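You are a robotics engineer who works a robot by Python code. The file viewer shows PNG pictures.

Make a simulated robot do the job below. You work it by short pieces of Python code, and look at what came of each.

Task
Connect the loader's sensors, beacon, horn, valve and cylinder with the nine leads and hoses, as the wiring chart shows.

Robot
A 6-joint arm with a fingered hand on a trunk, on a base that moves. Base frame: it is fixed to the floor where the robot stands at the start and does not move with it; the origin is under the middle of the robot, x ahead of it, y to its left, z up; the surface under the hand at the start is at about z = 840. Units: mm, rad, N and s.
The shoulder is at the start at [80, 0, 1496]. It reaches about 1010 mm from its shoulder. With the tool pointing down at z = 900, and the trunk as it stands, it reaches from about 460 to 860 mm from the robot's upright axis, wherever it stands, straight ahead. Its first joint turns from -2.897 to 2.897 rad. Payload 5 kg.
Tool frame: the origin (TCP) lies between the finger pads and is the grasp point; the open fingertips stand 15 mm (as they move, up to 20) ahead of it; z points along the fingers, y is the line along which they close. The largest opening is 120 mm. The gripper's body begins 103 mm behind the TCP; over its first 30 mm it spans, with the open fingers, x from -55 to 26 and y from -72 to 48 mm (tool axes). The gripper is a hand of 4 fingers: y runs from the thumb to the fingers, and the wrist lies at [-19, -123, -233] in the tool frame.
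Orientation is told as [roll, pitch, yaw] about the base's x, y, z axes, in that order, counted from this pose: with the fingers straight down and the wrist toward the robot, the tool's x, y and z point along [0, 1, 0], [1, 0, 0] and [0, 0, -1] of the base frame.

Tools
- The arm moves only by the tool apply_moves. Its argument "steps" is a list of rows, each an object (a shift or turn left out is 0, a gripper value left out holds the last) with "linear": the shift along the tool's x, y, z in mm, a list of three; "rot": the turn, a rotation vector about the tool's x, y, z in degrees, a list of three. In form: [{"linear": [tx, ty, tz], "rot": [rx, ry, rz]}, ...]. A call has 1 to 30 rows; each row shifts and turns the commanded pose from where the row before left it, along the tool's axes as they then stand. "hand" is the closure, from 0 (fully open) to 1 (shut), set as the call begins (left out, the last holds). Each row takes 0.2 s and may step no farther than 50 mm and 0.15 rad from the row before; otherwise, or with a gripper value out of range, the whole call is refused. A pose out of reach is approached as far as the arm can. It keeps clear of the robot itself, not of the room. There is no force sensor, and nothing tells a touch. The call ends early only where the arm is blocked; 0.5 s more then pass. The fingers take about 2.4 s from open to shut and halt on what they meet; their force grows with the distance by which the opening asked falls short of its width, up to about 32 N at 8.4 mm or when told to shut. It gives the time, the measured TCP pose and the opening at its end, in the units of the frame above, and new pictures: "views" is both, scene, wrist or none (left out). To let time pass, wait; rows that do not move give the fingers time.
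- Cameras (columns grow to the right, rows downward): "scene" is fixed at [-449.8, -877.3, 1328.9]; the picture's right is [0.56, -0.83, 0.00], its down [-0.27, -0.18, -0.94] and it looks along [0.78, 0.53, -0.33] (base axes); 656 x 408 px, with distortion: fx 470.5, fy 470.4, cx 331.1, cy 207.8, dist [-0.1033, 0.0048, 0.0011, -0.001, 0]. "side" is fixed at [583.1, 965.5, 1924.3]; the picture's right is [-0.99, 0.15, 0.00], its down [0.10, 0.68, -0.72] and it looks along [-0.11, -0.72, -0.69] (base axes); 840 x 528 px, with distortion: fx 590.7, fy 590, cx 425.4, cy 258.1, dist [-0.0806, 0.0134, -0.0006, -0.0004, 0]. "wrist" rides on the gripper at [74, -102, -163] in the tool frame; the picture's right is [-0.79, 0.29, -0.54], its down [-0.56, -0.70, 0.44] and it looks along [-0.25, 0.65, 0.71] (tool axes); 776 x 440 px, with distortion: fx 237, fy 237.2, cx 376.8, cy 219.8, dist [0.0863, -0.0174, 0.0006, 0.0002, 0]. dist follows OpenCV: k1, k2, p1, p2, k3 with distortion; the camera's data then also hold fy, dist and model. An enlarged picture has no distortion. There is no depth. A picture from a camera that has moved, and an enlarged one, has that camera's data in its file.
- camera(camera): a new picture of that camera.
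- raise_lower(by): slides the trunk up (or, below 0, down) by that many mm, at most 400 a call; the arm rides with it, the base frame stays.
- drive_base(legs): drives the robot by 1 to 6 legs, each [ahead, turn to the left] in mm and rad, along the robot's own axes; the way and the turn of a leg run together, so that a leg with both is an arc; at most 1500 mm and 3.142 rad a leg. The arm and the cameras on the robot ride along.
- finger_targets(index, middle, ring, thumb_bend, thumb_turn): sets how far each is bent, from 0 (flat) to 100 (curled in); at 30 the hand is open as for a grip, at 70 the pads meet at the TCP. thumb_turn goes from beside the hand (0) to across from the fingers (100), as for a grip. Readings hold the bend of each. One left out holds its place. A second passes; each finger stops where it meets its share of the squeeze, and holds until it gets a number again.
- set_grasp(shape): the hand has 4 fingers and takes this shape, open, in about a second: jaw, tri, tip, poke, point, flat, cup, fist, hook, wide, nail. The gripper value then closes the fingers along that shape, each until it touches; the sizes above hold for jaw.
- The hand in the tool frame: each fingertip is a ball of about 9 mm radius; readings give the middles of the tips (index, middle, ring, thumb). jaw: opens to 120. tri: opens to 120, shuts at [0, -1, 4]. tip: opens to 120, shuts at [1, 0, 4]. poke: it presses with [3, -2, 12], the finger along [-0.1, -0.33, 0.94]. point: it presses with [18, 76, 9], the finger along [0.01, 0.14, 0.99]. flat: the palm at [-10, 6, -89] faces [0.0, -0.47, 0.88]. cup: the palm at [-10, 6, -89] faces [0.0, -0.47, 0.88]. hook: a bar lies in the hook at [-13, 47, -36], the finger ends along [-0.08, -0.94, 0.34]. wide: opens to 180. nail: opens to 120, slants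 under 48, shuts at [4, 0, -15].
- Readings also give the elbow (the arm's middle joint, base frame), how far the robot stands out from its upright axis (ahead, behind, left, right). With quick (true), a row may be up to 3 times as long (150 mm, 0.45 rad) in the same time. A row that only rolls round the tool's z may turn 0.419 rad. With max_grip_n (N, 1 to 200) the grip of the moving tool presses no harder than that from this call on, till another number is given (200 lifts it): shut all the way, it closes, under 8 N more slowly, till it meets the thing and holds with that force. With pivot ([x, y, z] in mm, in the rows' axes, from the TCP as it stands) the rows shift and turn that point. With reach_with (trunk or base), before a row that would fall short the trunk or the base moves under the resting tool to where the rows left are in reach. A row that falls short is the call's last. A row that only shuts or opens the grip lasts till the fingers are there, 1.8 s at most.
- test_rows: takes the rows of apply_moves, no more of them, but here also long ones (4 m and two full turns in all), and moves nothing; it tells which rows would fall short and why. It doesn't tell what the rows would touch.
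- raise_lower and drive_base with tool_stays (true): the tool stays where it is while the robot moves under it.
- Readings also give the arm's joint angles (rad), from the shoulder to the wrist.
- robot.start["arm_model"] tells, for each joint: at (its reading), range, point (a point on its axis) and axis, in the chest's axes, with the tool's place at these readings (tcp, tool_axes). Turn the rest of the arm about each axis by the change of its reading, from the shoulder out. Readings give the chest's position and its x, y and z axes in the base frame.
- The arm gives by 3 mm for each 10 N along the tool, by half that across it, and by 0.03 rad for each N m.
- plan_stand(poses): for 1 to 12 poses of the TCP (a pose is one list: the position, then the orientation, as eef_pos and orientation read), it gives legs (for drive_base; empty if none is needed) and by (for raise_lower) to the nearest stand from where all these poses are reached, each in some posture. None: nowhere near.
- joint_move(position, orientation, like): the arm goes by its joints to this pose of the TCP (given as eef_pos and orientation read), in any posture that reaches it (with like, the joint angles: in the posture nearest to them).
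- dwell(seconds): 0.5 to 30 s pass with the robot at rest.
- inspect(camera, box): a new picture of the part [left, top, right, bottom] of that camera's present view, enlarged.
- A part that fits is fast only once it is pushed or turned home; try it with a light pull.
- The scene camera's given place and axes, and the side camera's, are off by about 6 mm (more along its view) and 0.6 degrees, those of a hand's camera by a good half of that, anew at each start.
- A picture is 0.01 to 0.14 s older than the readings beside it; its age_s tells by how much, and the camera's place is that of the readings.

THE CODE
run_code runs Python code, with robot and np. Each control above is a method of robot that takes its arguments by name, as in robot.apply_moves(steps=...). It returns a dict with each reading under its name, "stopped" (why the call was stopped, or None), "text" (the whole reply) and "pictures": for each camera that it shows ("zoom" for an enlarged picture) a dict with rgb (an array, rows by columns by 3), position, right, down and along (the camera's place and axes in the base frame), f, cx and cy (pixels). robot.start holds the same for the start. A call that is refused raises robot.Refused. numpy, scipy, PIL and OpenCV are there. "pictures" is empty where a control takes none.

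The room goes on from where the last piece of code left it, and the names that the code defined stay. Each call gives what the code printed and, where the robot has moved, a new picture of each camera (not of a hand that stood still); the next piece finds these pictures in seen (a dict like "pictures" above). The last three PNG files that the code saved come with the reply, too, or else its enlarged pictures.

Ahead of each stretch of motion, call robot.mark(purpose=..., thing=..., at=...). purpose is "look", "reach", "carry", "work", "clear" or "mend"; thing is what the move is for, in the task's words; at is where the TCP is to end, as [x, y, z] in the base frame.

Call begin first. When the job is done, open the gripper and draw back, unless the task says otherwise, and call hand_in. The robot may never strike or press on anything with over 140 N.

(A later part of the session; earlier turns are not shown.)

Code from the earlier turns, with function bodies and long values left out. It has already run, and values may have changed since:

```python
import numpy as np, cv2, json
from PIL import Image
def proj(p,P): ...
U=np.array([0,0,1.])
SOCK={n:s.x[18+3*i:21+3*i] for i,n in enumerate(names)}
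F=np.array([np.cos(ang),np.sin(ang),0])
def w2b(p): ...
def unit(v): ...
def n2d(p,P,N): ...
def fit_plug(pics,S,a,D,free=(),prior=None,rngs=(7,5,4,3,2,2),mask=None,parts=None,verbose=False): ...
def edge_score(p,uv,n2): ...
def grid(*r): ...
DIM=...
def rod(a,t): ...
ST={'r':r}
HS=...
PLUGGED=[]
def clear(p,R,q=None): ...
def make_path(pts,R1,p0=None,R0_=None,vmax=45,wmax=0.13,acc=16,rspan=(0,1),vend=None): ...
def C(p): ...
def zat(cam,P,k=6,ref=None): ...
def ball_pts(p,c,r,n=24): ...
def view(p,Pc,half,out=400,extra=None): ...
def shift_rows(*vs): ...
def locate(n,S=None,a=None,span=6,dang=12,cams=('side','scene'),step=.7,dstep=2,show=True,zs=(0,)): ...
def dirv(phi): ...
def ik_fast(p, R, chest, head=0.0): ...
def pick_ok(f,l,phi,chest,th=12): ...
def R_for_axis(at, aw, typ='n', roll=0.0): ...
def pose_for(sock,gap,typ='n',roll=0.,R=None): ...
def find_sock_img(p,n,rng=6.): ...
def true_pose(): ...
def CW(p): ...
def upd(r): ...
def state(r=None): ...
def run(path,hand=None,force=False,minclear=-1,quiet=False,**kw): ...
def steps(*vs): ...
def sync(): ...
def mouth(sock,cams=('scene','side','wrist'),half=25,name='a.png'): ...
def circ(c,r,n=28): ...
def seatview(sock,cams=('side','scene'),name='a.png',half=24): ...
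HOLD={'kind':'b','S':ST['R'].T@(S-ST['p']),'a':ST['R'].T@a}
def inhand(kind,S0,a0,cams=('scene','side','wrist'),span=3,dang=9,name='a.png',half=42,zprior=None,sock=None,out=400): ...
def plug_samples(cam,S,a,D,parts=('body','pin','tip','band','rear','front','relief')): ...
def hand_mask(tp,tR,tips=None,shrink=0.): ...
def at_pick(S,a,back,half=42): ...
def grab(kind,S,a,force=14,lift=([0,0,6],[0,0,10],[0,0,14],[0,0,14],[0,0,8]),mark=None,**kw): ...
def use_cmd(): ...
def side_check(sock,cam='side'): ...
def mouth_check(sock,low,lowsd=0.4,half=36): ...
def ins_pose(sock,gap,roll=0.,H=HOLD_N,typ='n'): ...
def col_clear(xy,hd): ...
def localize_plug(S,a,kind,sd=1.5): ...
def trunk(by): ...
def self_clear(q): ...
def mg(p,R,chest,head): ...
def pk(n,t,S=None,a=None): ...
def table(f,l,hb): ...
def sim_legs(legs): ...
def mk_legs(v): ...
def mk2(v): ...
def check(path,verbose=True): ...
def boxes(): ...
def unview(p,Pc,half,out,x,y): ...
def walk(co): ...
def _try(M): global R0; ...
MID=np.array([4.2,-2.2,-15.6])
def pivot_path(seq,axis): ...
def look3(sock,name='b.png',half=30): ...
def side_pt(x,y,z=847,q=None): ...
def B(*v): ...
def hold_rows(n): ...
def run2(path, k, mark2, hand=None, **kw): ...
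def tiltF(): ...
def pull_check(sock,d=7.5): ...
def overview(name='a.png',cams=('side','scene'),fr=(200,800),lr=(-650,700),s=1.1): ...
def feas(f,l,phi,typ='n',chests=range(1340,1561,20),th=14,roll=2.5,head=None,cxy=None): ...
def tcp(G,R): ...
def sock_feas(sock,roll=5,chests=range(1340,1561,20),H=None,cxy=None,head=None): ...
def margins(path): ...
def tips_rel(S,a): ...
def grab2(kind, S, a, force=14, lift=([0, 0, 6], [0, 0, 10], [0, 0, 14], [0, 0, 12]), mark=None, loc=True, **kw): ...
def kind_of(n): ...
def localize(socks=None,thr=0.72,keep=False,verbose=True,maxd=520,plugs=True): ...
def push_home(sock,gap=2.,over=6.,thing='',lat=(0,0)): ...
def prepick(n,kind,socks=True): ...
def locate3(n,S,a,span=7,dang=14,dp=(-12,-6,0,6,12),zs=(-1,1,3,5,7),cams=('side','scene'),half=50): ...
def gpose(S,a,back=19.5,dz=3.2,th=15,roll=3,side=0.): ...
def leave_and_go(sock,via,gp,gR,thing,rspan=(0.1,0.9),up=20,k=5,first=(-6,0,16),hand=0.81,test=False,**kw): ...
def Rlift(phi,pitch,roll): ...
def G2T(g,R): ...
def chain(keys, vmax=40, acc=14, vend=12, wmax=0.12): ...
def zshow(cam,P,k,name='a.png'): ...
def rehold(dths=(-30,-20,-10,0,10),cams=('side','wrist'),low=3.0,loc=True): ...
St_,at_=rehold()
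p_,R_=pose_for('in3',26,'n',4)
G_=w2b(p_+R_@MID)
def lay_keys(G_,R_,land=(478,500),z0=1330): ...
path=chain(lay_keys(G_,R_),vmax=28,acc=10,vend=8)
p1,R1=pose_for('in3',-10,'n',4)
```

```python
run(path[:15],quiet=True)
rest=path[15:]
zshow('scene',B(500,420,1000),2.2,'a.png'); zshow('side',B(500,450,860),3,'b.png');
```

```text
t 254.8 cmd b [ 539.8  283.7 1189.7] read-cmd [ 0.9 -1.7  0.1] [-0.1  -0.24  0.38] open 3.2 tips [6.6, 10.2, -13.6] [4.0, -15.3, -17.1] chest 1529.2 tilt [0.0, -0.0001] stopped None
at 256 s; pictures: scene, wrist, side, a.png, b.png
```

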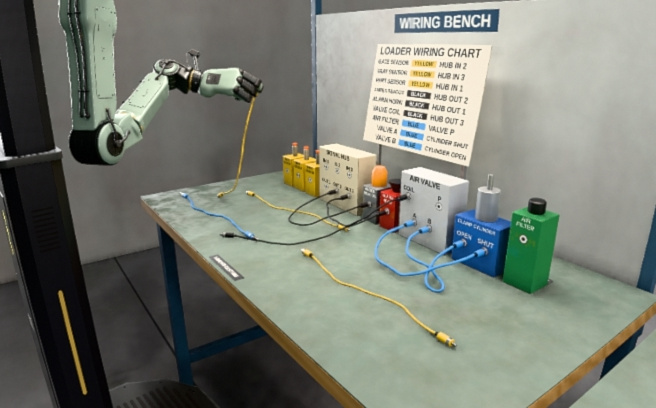

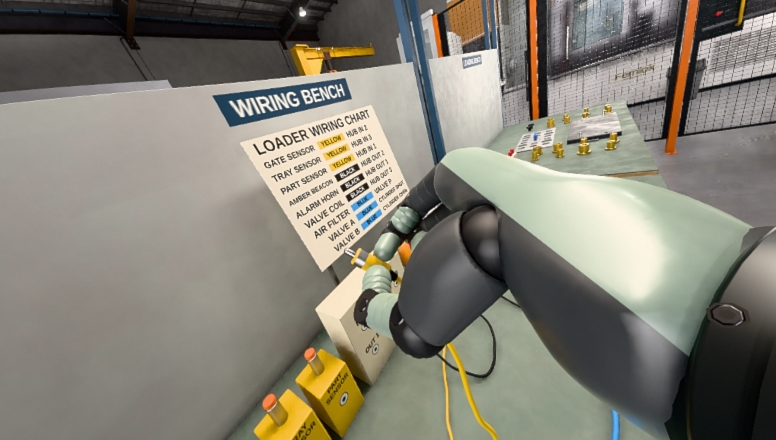

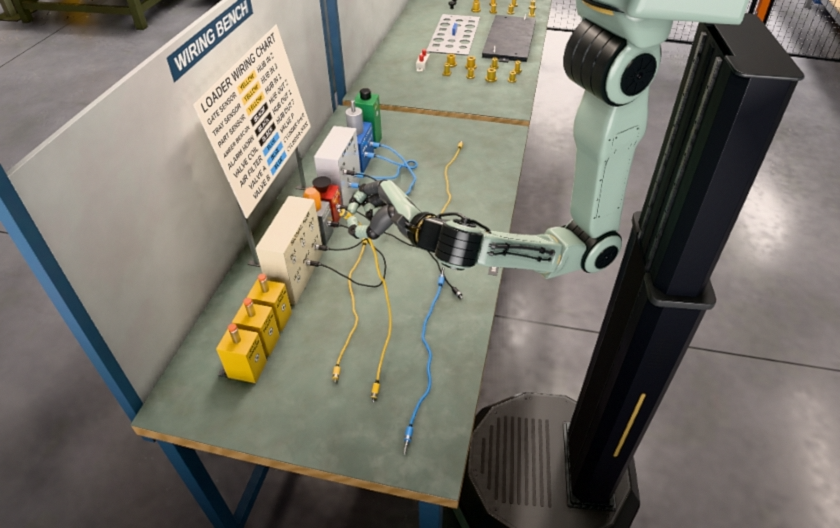

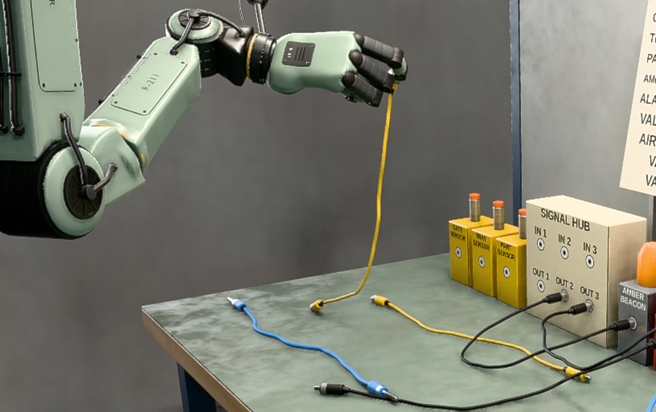

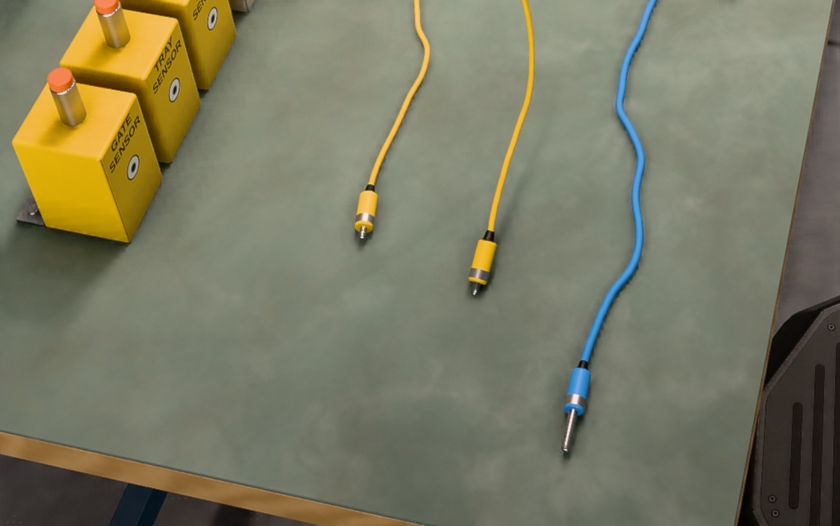

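```python
path=chain([((560,212,1148),Rlift(7,35,11)),((598,G_[1]+72,1080),Rlift(2,24,5)),((G_[0]-24,G_[1]+12,G_[2]+22),R_),(tuple(G_),R_)],vmax=30,acc=12,vend=8)
run(path)
St_,at_=rehold(dths=(-18,15),low=5.0,cams=('wrist',)); HOLD['S'],HOLD['a']=St_,at_
St_,at_=mouth_check('in3',5.0,lowsd=1.0)
```

```text
16 rows; ik True margin 0.26 maxdq 0.12 self 31 clear [(43.9, 'hub', 'iPIP'), (54.2, 'bh', 'iDIP'), (55.4, 'dome', 'iPIP'), (70.3, 'plug_out3', 'itip')] qend [ 0.17  0.3   1.48 -0.56 -1.56  1.52]
t 259.9 cmd b [665.3  77.1 949. ] read-cmd [ 0.8 -0.3  2.1] [-0.1  -0.27  0.22] open 3.5 tips [4.0, 10.3, -14.2] [4.4, -15.6, -16.1] chest 1529.1 tilt [0.0, -0.0001] stopped None
loc dev b [-0.41 -1.08 -0.26] [-0.01  0.01 -0.  ] {} plugs {'out2': (0.77, 0.2), 'out3': (0.73, 0.26), 'beacon': (0.66, 0.12)} missed ['in2', 'in3', 'out1']
coarse 3.35 0.0
in hand: back 21.3 low 5.18 y -4.00 theta 15.5 yaw 3.9 rms 0.76 ['wrist'] [52] sd [0.16 0.19 0.45] [0.29 0.53]
loc dev b [-0.42 -1.08 -0.26] [-0.01  0.01 -0.  ] {} plugs {'out2': (0.73, 0.2), 'out3': (0.73, 0.27), 'beacon': (0.63, 0.13)} missed ['in2', 'in3', 'out1']
true-cmd [-0.05 -1.22  0.66]
in hand: back 21.3 low 5.18 y -4.02 theta 15.4 yaw 3.9 rms 0.75 ['wrist'] [52] sd [0.17 0.21 0.48] [0.29 0.53]
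  tip-socket b [-26.19  -1.25  -1.48] shoulder [-35.94  -0.78  -0.7 ] axis L -2.8 U -4.6 deg
  scene tip-socket [-25.41  -2.3   -2.85] shift [ 0.77 -1.06 -1.4 ] rms 0.42 [6]
  side tip-socket [-27.9   -0.93  -2.64] shift [-1.72  0.31 -1.21] rms 0.52 [17]
at 260 s; pictures: scene, wrist, side, a.png
```

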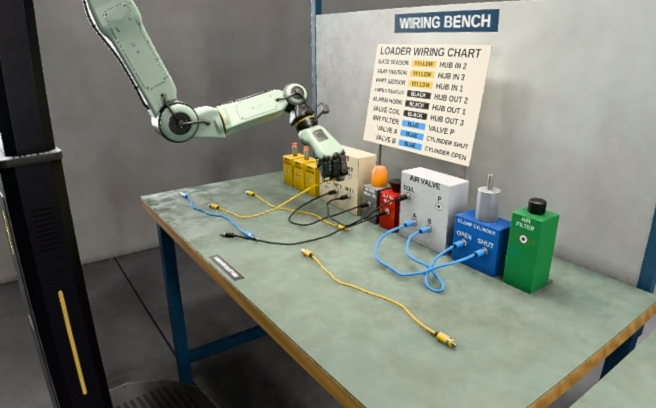

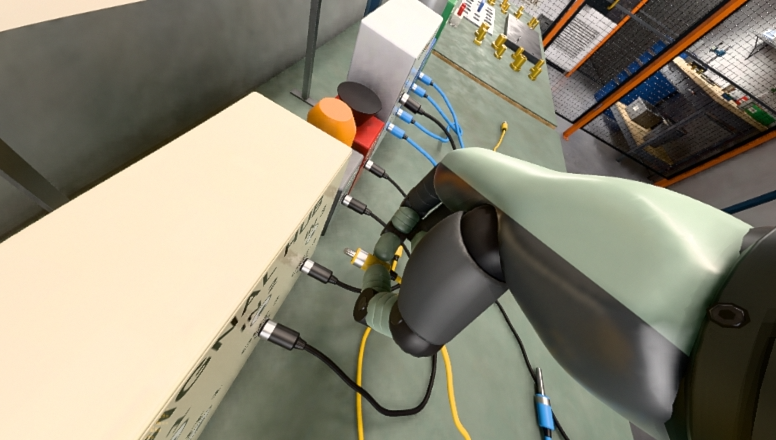

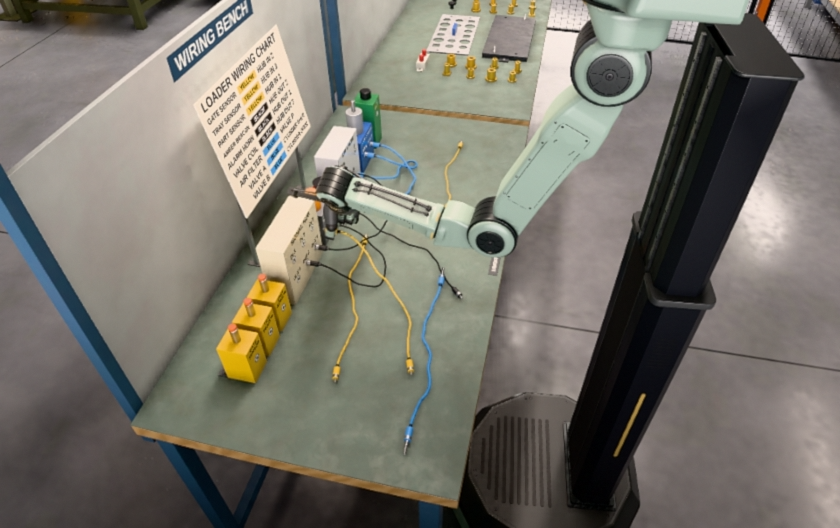

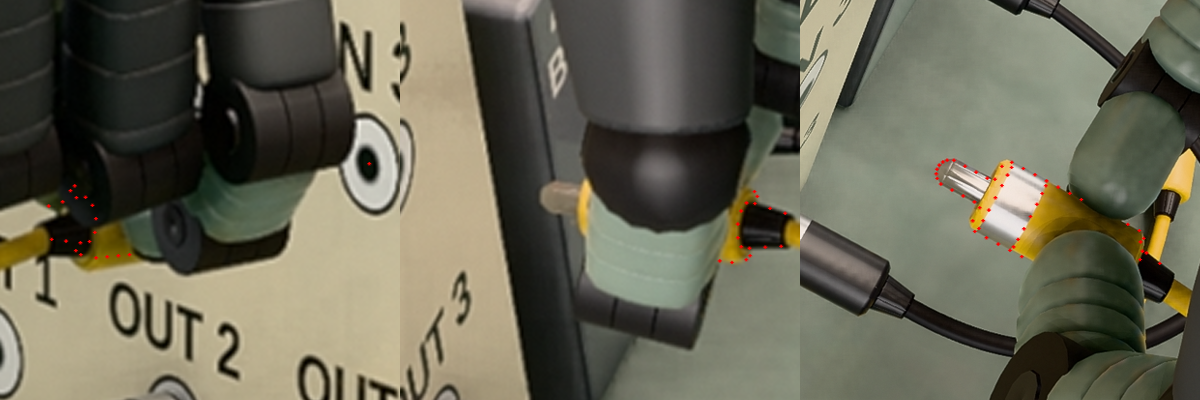

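```python
import types as _t
_hm=hand_mask
def hand_mask_thin(tp,tR,dr=2.5):
    t=np.array(ST['r']['fingertips']); i,th=t[0],t[3]; di=i-HS[0,:3]; dt=th-HS[5,:3]
    return _hm(tp,tR)
def joint_fit(sock,S0,a0,low=(5,1.5),half=30,cams=('scene','side','wrist'),nomask=('side',),extra_ok=None):
    D=DIM[HOLD['kind']]; tp,tR=true_pose(); mk=hand_mask(tp,tR); S=tR@S0+tp; a=tR@a0
    pics=[(CW if c=='wrist' else (lambda x:x))(C(zat(c,S,k=6 if c!='wrist' else 4.5))) for c in cams]
    def m2(q,P):
        m=mk(q,P)
        if q['cam']=='side': m=m|((P-S)@a>0.5)   # the pin shows past the thumb
        return m&(P@F<SOCK['out2']@F-0.3)
    best=None
    for dth in (-8,-4,0,4):
        a1=rod(unit(np.cross(a,U)),np.radians(-dth))@a; S1=S-a*12+a1*12
        S2,a2,d,info=fit_plug(pics,S1,a1,D,rngs=(5,4,3,2,1.5),mask=m2,prior=lambda s,b:(s-S)/3)
        sc=sum(info['n'])/(0.3+info['rms'])
        if best is None or sc>best[0]: best=(sc,S2,a2,info)
    _,S2,a2,info=best; St,at=tR.T@(S2-tp),tR.T@a2
    print('theta %.1f yaw %.1f'%(np.degrees(np.arctan2(at[2],abs(at[0]))),np.degrees(np.arcsin(at[1]))),'rms',info['rms'].round(2),info['n'],'tip-socket',w2b(S2+a2*D['Lp']-SOCK[sock]).round(2),'axis L %.1f U %.1f'%tuple(np.degrees(w2b(a2)[1:])))
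    ims=[]
    for q in pics:
        P,N,tg=plug_samples(q,S2,a2,D); ims.append(view(q,S2-a2*10,half,500,np.vstack([P[m2(q,P)],SOCK[sock]])))
    Image.fromarray(np.hstack(ims)).save('a.png'); ST['plugw']=(S2,a2)
    return St,at
St_,at_=joint_fit('in3',St_,at_)
```

```text
theta 12.9 yaw 2.0 rms 0.63 [17, 30, 49] tip-socket [-26.25  -2.13  -3.25] axis L -1.0 U -2.0
at 260 s; pictures: a.png
```

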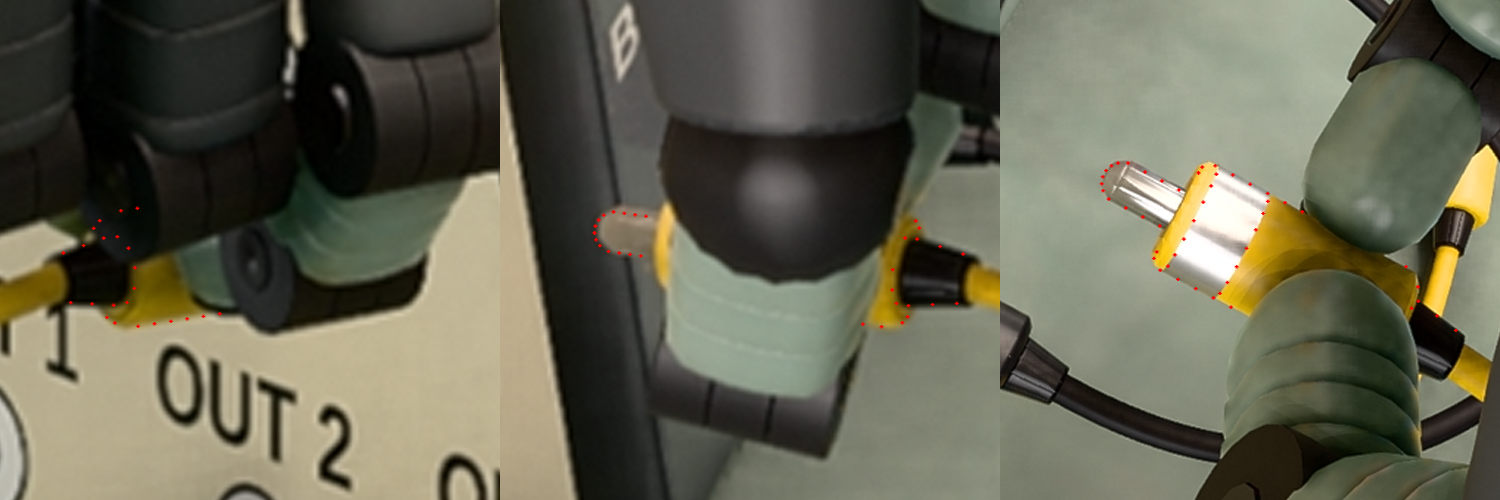

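```python
HOLD['S'],HOLD['a']=St_,at_
def low_of():
    a=HOLD['a']; g=HOLD['S']+a*((MID-HOLD['S'])@a); n=unit(np.cross(a,[0,1,0])); n*=np.sign(n[2]); return round(float((g-MID)@n),2),round(float((HOLD['S']-g)@a),1)
print(low_of())
sync()
p_,R_=pose_for('in3',2.5,'n',4)
run(make_path([p_-F*8,p_],R_,acc=10,vend=5),quiet=True)
Z_,ob=localize(thr=0.62)
if len(ob)<2: use_cmd()
St_,at_=joint_fit('in3',HOLD['S'],HOLD['a'])
```

```text
(8.21, 21.1)
true-cmd [-0.05 -1.22  0.66] [-0.16 -0.28  0.21]
t 261.1 cmd b [689.2  77.4 951.8] read-cmd [1.9 0.4 3.4] [-0.06  0.35 -0.13] open 3.9 tips [4.0, 10.3, -14.2] [5.7, -15.7, -16.0] chest 1529.2 tilt [0.0001, 0.0] stopped None
loc dev b [ 0.52 -1.18  0.15] [-0.02 -0.01  0.  ] {} plugs {'out2': (0.85, 0.15), 'out3': (0.62, 0.33), 'beacon': (0.41, 0.12)} missed []
theta 12.6 yaw 1.5 rms 0.65 [17, 28, 46] tip-socket [-1.41 -0.03  1.68] axis L 0.3 U 0.0
at 261 s; pictures: scene, wrist, side, a.png
```

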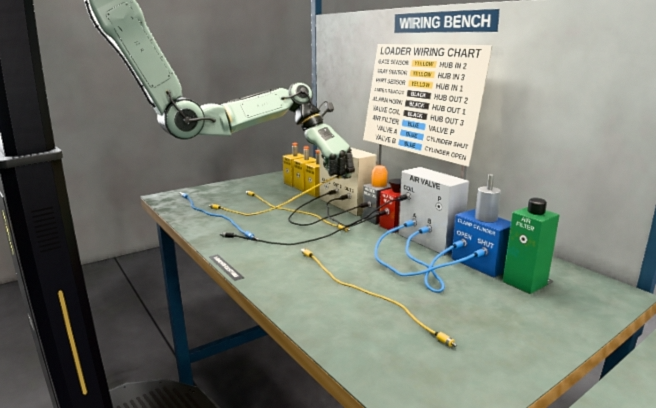

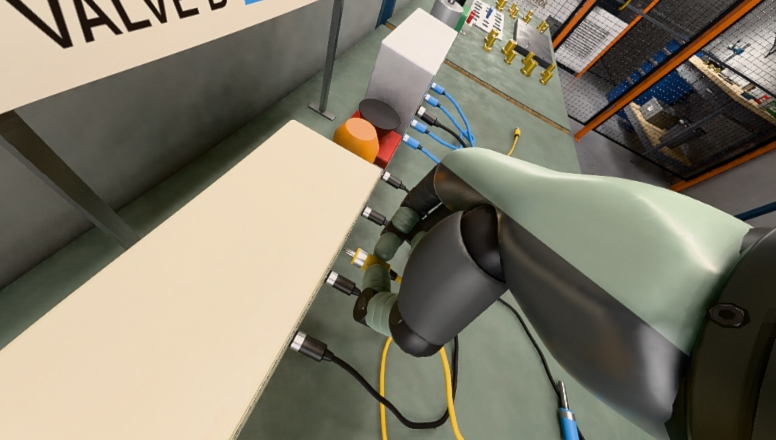

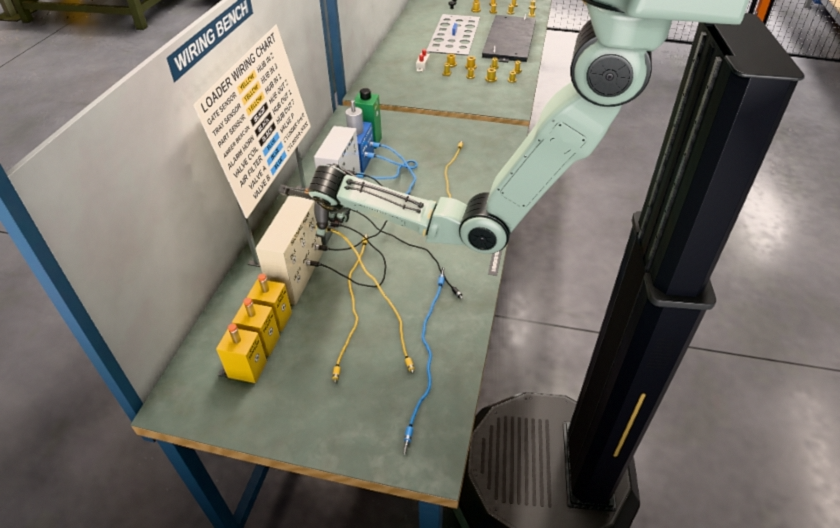

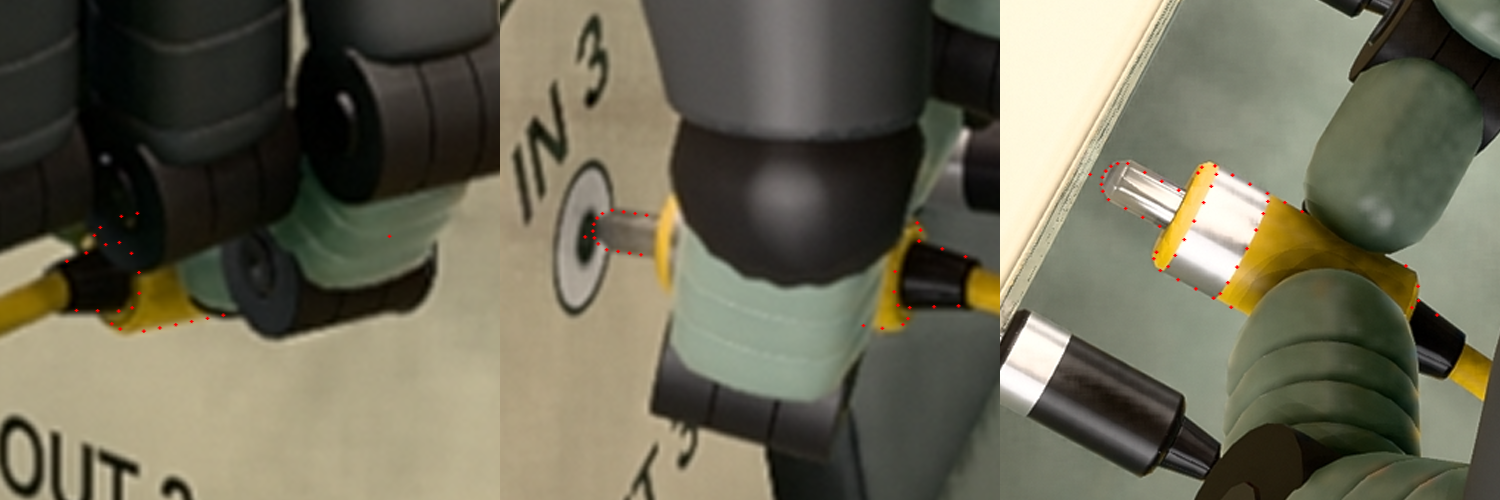

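```python
run(steps([0,0,-1.5]),quiet=True)
push_home('in3',1.4,8.,'yellow lead plug into HUB IN 3',lat=(0,-0.2))
```

```text
t 261.6 cmd b [689.2  77.4 950.3] read-cmd [1.5 0.2 0.8] [-0.06  0.35 -0.13] open 3.9 tips [4.0, 10.3, -14.2] [5.7, -15.7, -16.0] chest 1529.1 tilt [0.0001, -0.0001] stopped None
t 262.9 cmd b [694.4  77.4 950.1] read-cmd [-0.2  0.6  2.3] [-0.11  0.24 -0.08] open 3.8 tips [4.0, 10.3, -14.2] [3.7, -16.3, -16.0] chest 1526.8 tilt [-0.0002, 0.0] stopped None
tilt change -0.0003 finger change 2.0
t 264.3 cmd b [708.6  77.4 950.1] read-cmd [-5.6 -1.   1.4] [ 0.    0.3  -0.48] open 3.1 tips [6.2, 10.9, -13.0] [1.6, -15.0, -15.8] chest 1529.0 tilt [-0.0013, 0.0001] stopped None
tilt change -0.0014
at 265 s; pictures: scene, wrist, side, b.png
```

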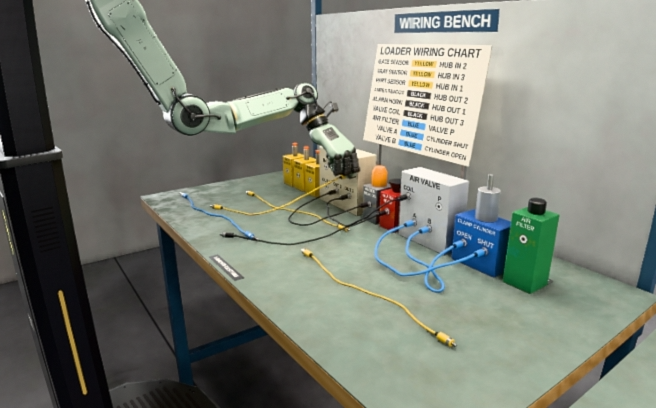

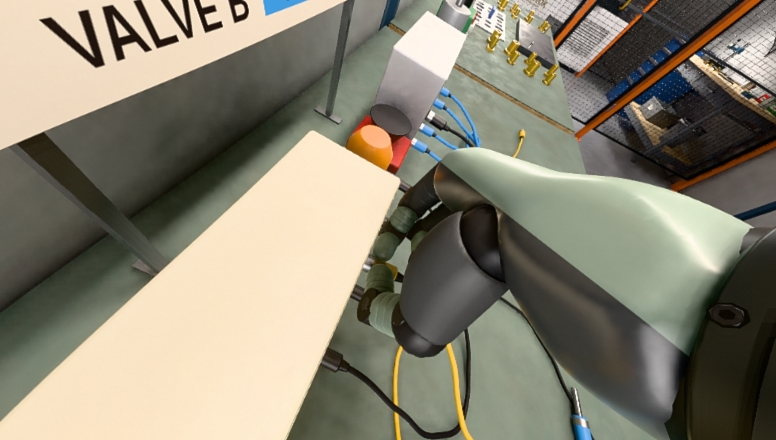

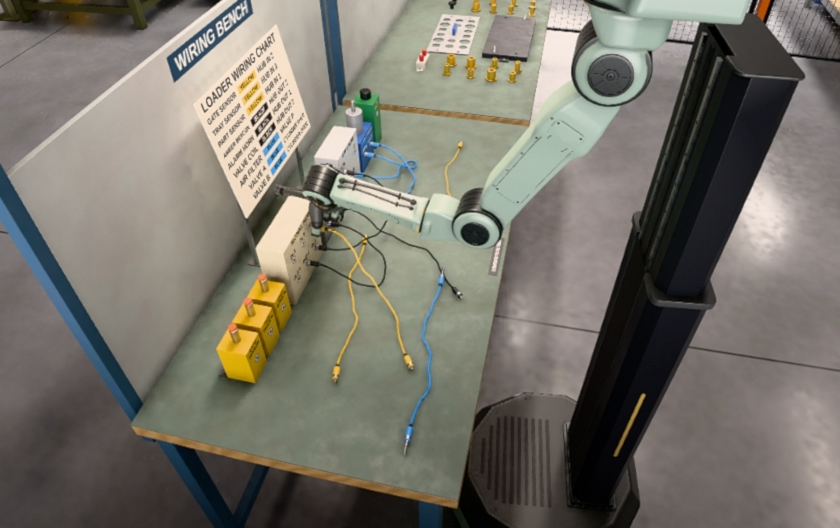

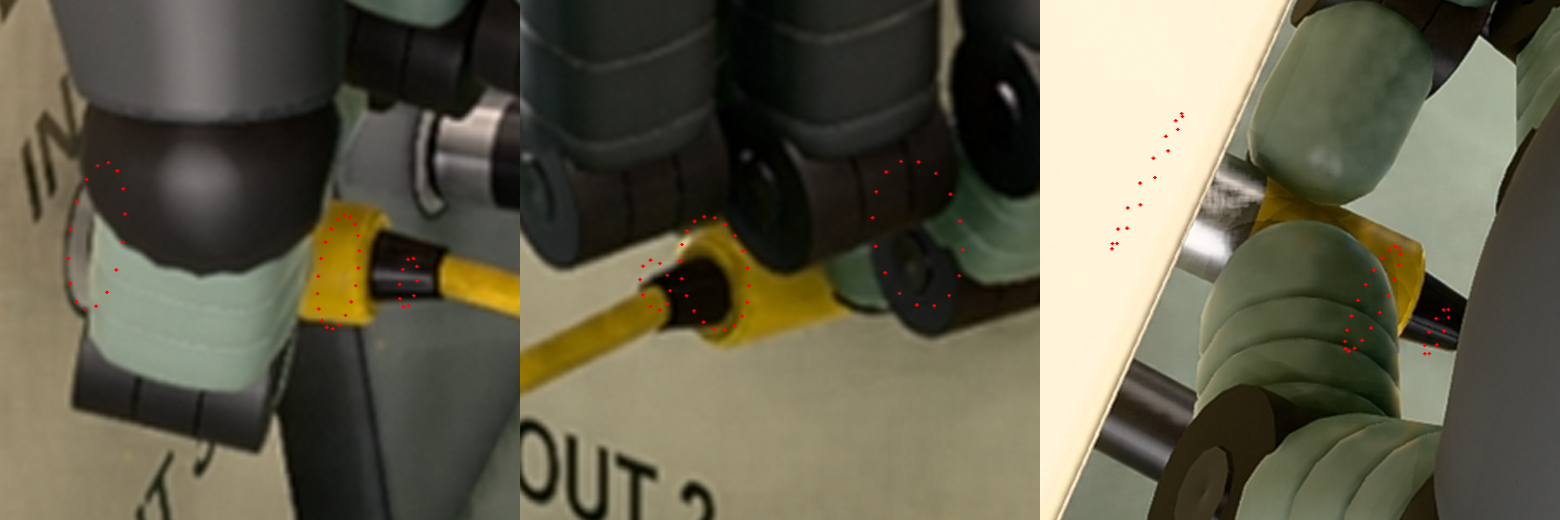

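```python
run(steps([0.5,1.2,0.3],[1.5,0.8,0.3],[1.5,0.2,0],[1.3,0,0]),quiet=True,minclear=-10); tl=tiltF()-ST['t0']; print('tilt change',round(tl,4)); look3('in3')
```

```text
t 266.4 cmd b [713.4  79.6 950.7] read-cmd [-4.5 -1.7  2.3] [ 0.    0.41 -0.58] open 1.9 tips [6.0, 9.5, -14.2] [2.9, -14.3, -15.8] chest 1528.9 tilt [-0.0021, 0.0002] stopped None
tilt change -0.0022
at 266 s; pictures: scene, wrist, side, b.png
```

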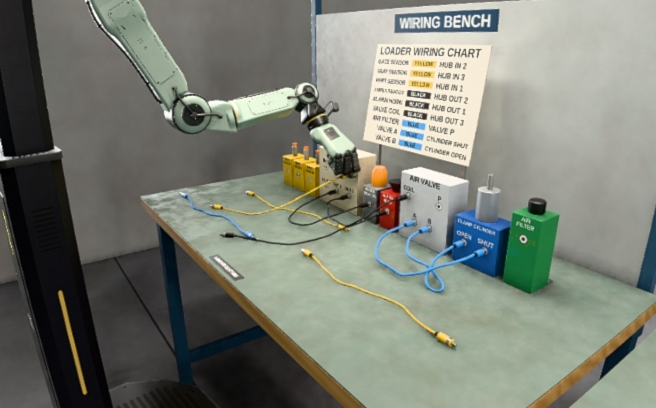

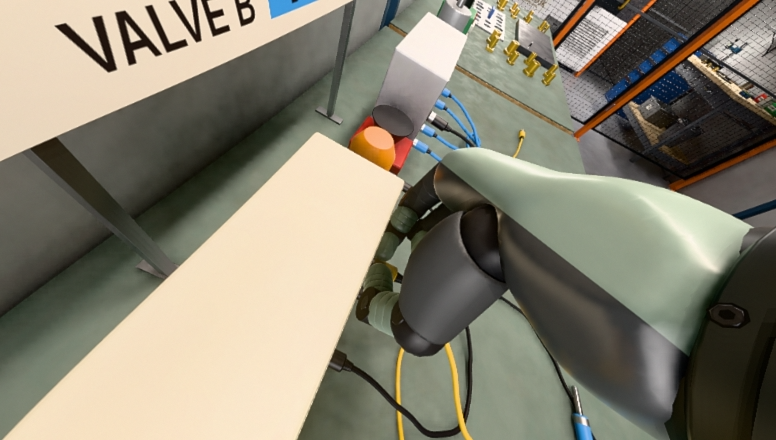

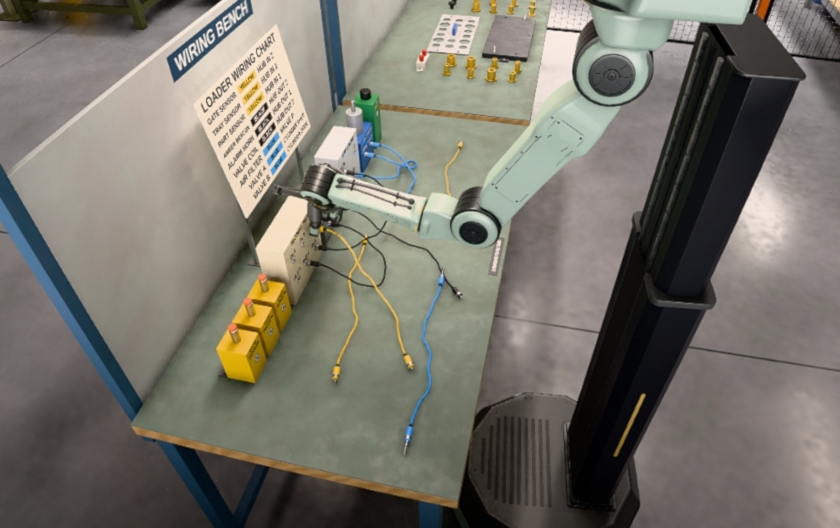

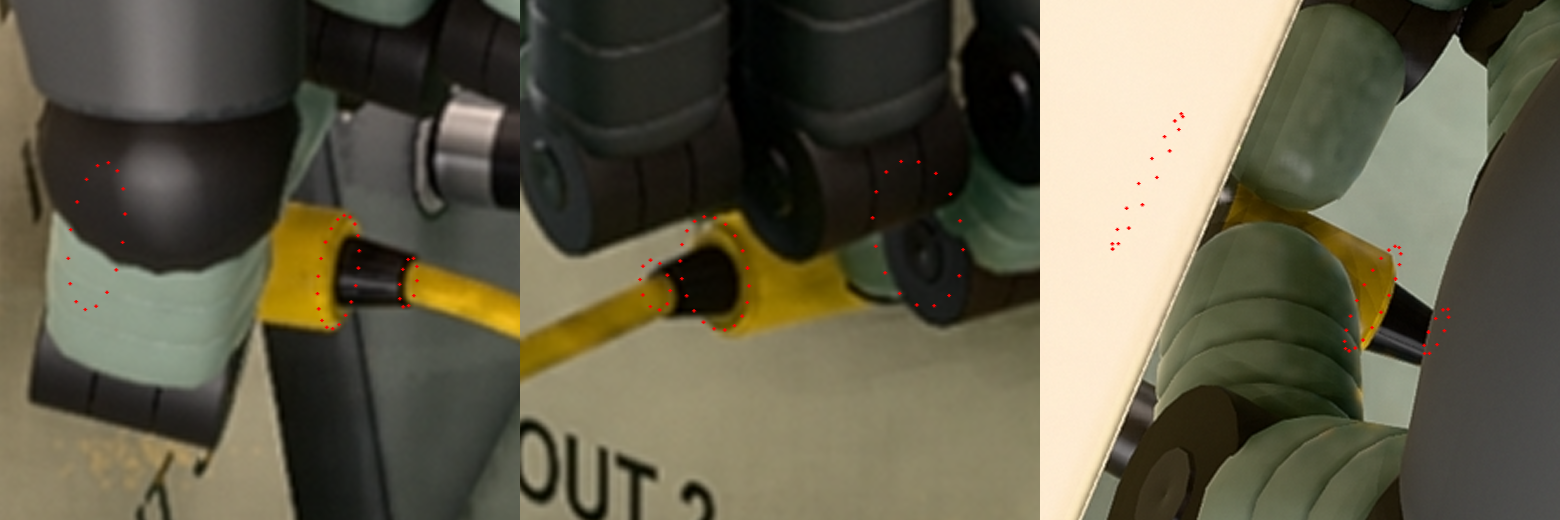

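```python
pull_check('in3',10.0)
overview(name='a.png',lr=(-500,600),s=1.0)
```

```text
t 267.2 cmd b [703.4  79.6 950.7] read-cmd [ 4.5 -1.   2.1] [-0.05  0.24 -0.37] open 1.3 tips [6.0, 9.5, -14.2] [4.1, -13.8, -16.3] chest 1529.2 tilt [0.0005, -0.0008] stopped None
tilt change 0.0006
at 267 s; pictures: scene, wrist, side, b.png, a.png
```

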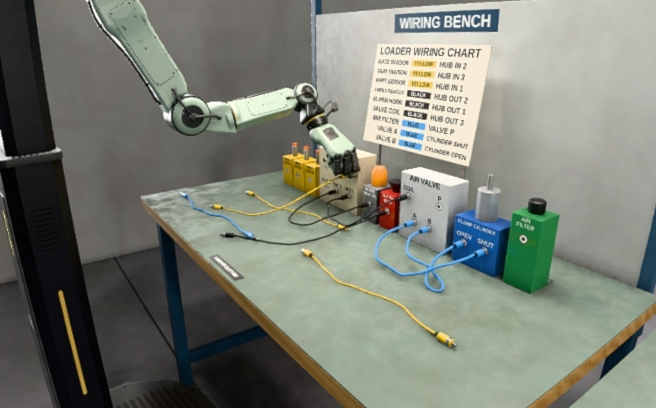

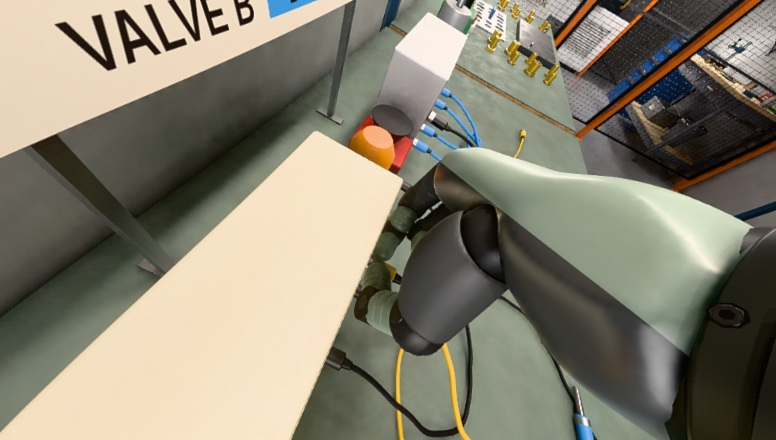

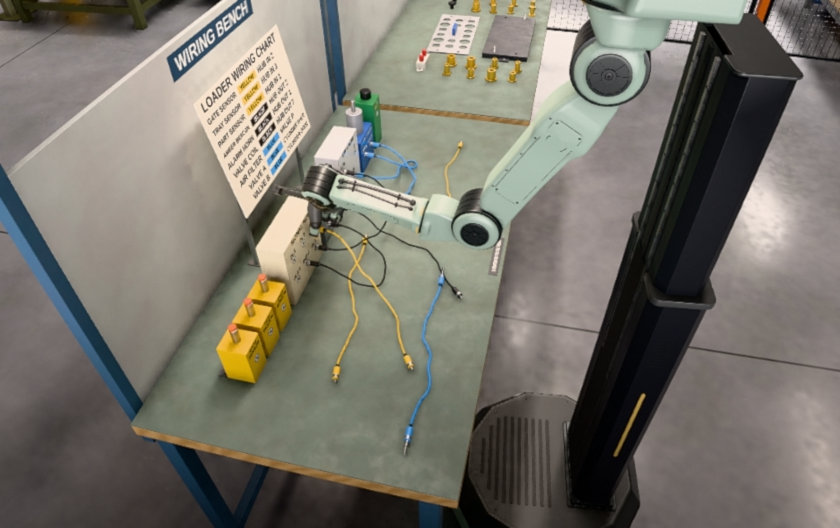

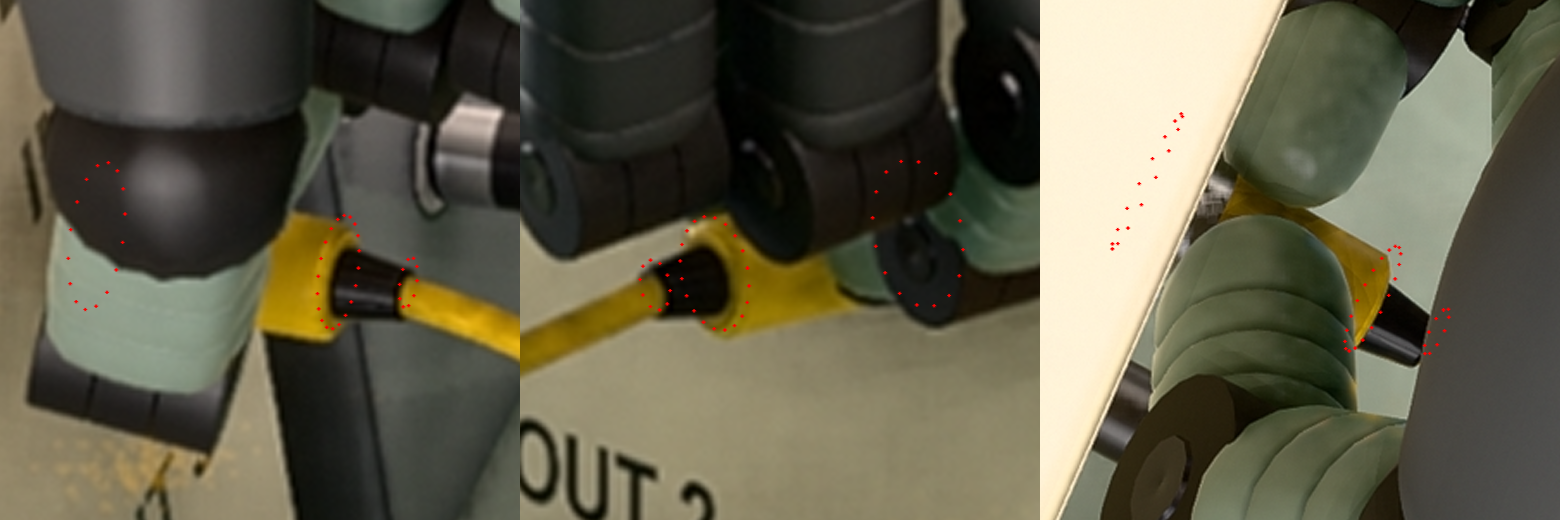

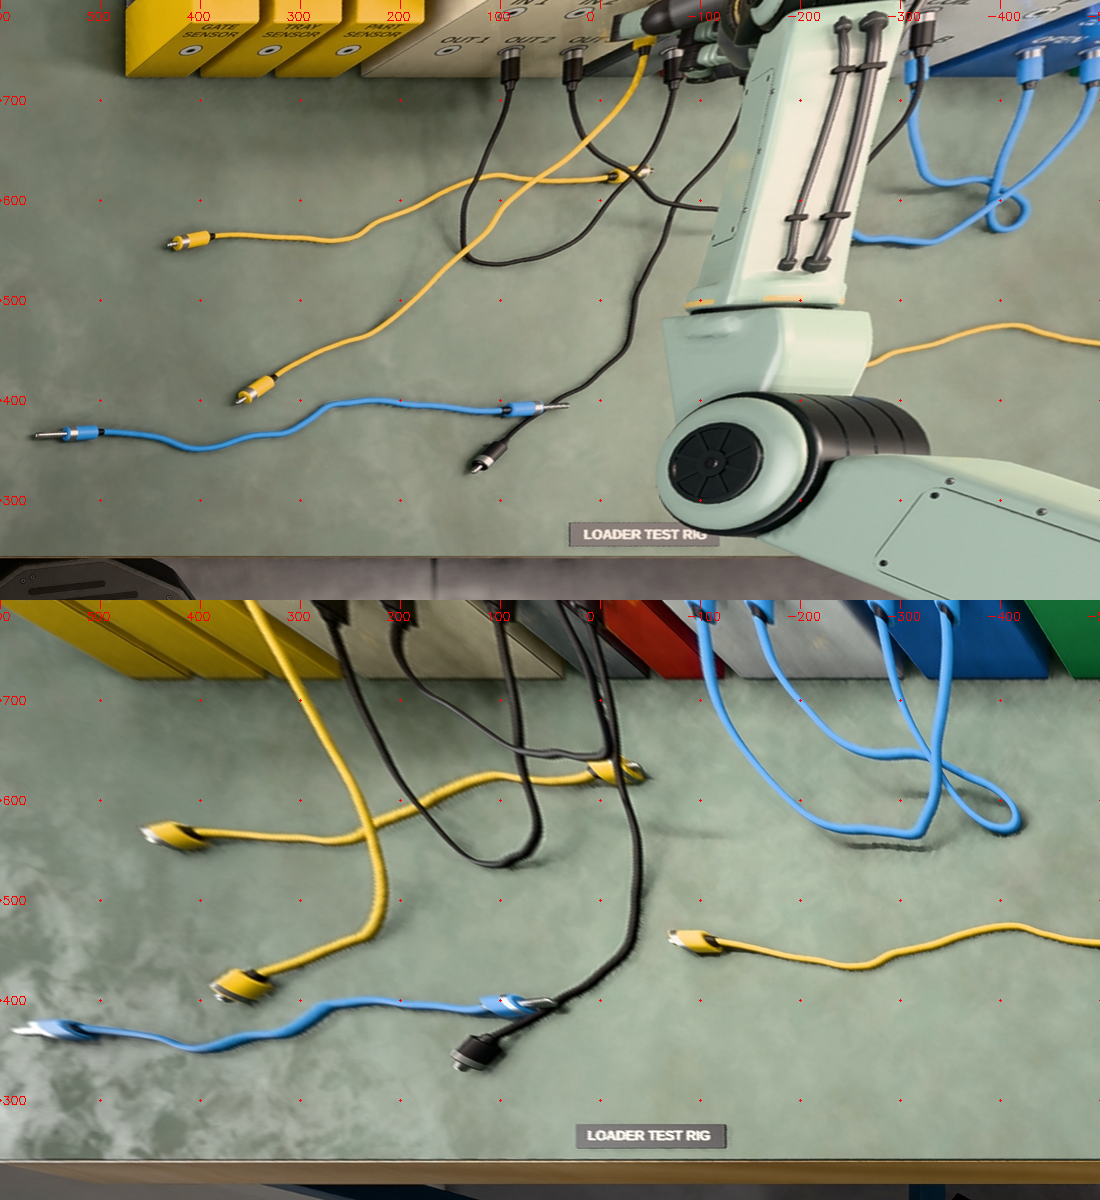

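```python
PLUGGED.append('in3')
_ko=kind_of
def kind_of(n): return 'b' if n in ('A','B','P','open','shut','filter') else ('y' if n in ('in1','in2','in3','part','tray','gate') else 'k')
S_,a_=locate('K2L',span=4,dang=6)
for th in (15,19):
    gp,gR=gpose(S_,a_,19.5,3.0,th,2.5); print(th,round(mg(gp,gR,ST['chest'],ST['head']),2))
gp,gR=gpose(S_,a_,19.5,3.0,17,2.5)
for via,rs in (([B(665,75,1000),B(540,60,975),B(410,80,910)],(0.1,0.8)),([B(665,75,1000),B(540,60,975),B(410,80,910)],(0.08,0.6))):
    leave_and_go('HUB IN 3',via,gp,gR,'',test=True,rspan=rs)
```

```text
K2L score 7.16 S [333.6 124.9 846.5] dir 134.3 pitch -0.8 rms 0.66 [57, 61]
15 0.25
19 0.21
26 rows; ik True margin 0.10 maxdq 0.19 self 68 clear [(3.8, 'plug_in3', 'mDIP'), (6.2, 'hub', 'iDIP'), (20.0, 'table', 'ttip'), (22.8, 'dome', 'iPIP')] qend [ 1.   -0.12  1.64  0.68 -1.82 -1.49]
[(4, 0.52), (4, 0.52), (4, 0.49), (4, 0.42), (4, 0.42), (4, 0.49), (4, 0.55), (4, 0.61), (2, 0.61), (2, 0.59), (2, 0.58), (2, 0.58), (2, 0.59), (2, 0.61), (4, 0.57), (4, 0.51), (4, 0.44), (4, 0.37), (4, 0.3), (4, 0.23), (4, 0.17), (4, 0.11), (4, 0.1), (4, 0.13), (4, 0.17), (4, 0.18)]
28 rows; ik True margin 0.10 maxdq 0.18 self 68 clear [(3.8, 'plug_in3', 'mDIP'), (6.2, 'hub', 'iDIP'), (20.0, 'table', 'ttip'), (22.8, 'dome', 'iPIP')] qend [ 1.   -0.12  1.64  0.68 -1.82 -1.49]
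[(4, 0.52), (4, 0.52), (4, 0.49), (4, 0.43), (4, 0.45), (4, 0.5), (4, 0.56), (4, 0.62), (4, 0.66), (2, 0.66), (2, 0.65), (2, 0.65), (2, 0.66), (4, 0.62), (4, 0.57), (4, 0.51), (4, 0.44), (4, 0.37), (4, 0.3), (4, 0.23), (4, 0.17), (4, 0.11), (4, 0.11), (4, 0.11), (4, 0.1), (4, 0.13), (4, 0.17), (4, 0.18)]
at 267 s; pictures: loc.png
```

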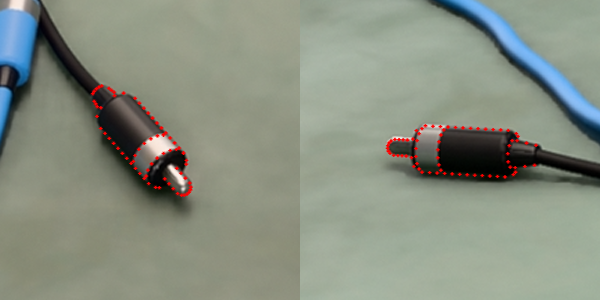

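```python
leave_and_go('HUB IN 3',[B(665,75,1000),B(540,60,975),B(410,80,910)],gp,gR,'free plug of the black horn lead',rspan=(0.1,0.8),first=(-8,0,15))
prepick('K2L','k')
```

```text
26 rows; ik True margin 0.10 maxdq 0.19 self 68 clear [(3.8, 'plug_in3', 'mDIP'), (6.2, 'hub', 'iDIP'), (20.0, 'table', 'ttip'), (22.8, 'dome', 'iPIP')] qend [ 1.   -0.12  1.64  0.68 -1.82 -1.49]
t 269.9 cmd b [ 662.3   74.6 1000. ] read-cmd [2.1 1.  0.4] [ 0.14  0.1  -0.12] open 23.5 tips [3.1, 20.1, -13.3] [2.8, -22.3, -17.6] chest 1528.9 tilt [0.0008, -0.0001] stopped None
t 274.6 cmd b [348.4 113.1 853.5] read-cmd [1.5 1.6 3.1] [-0.09  0.04 -0.28] open 25.2 tips [3.8, 22.1, -13.5] [2.8, -22.9, -17.6] chest 1528.0 tilt [0.0001, -0.0002] stopped None
loc dev b [-0.03  0.27  0.37] [ 0.01 -0.01  0.01] {'in1': (0.94, 0.0)} plugs {} missed []
plug seen off by [-0.1   0.84 -0.  ] rms 0.73 [44]
true-cmd [1.01 0.86 2.78]
tips rel plug (back,left,up): [[19.3, -25.1, 24.7], [21.3, 20.0, 26.4]]
at 275 s; pictures: scene, wrist, side, a.png
```

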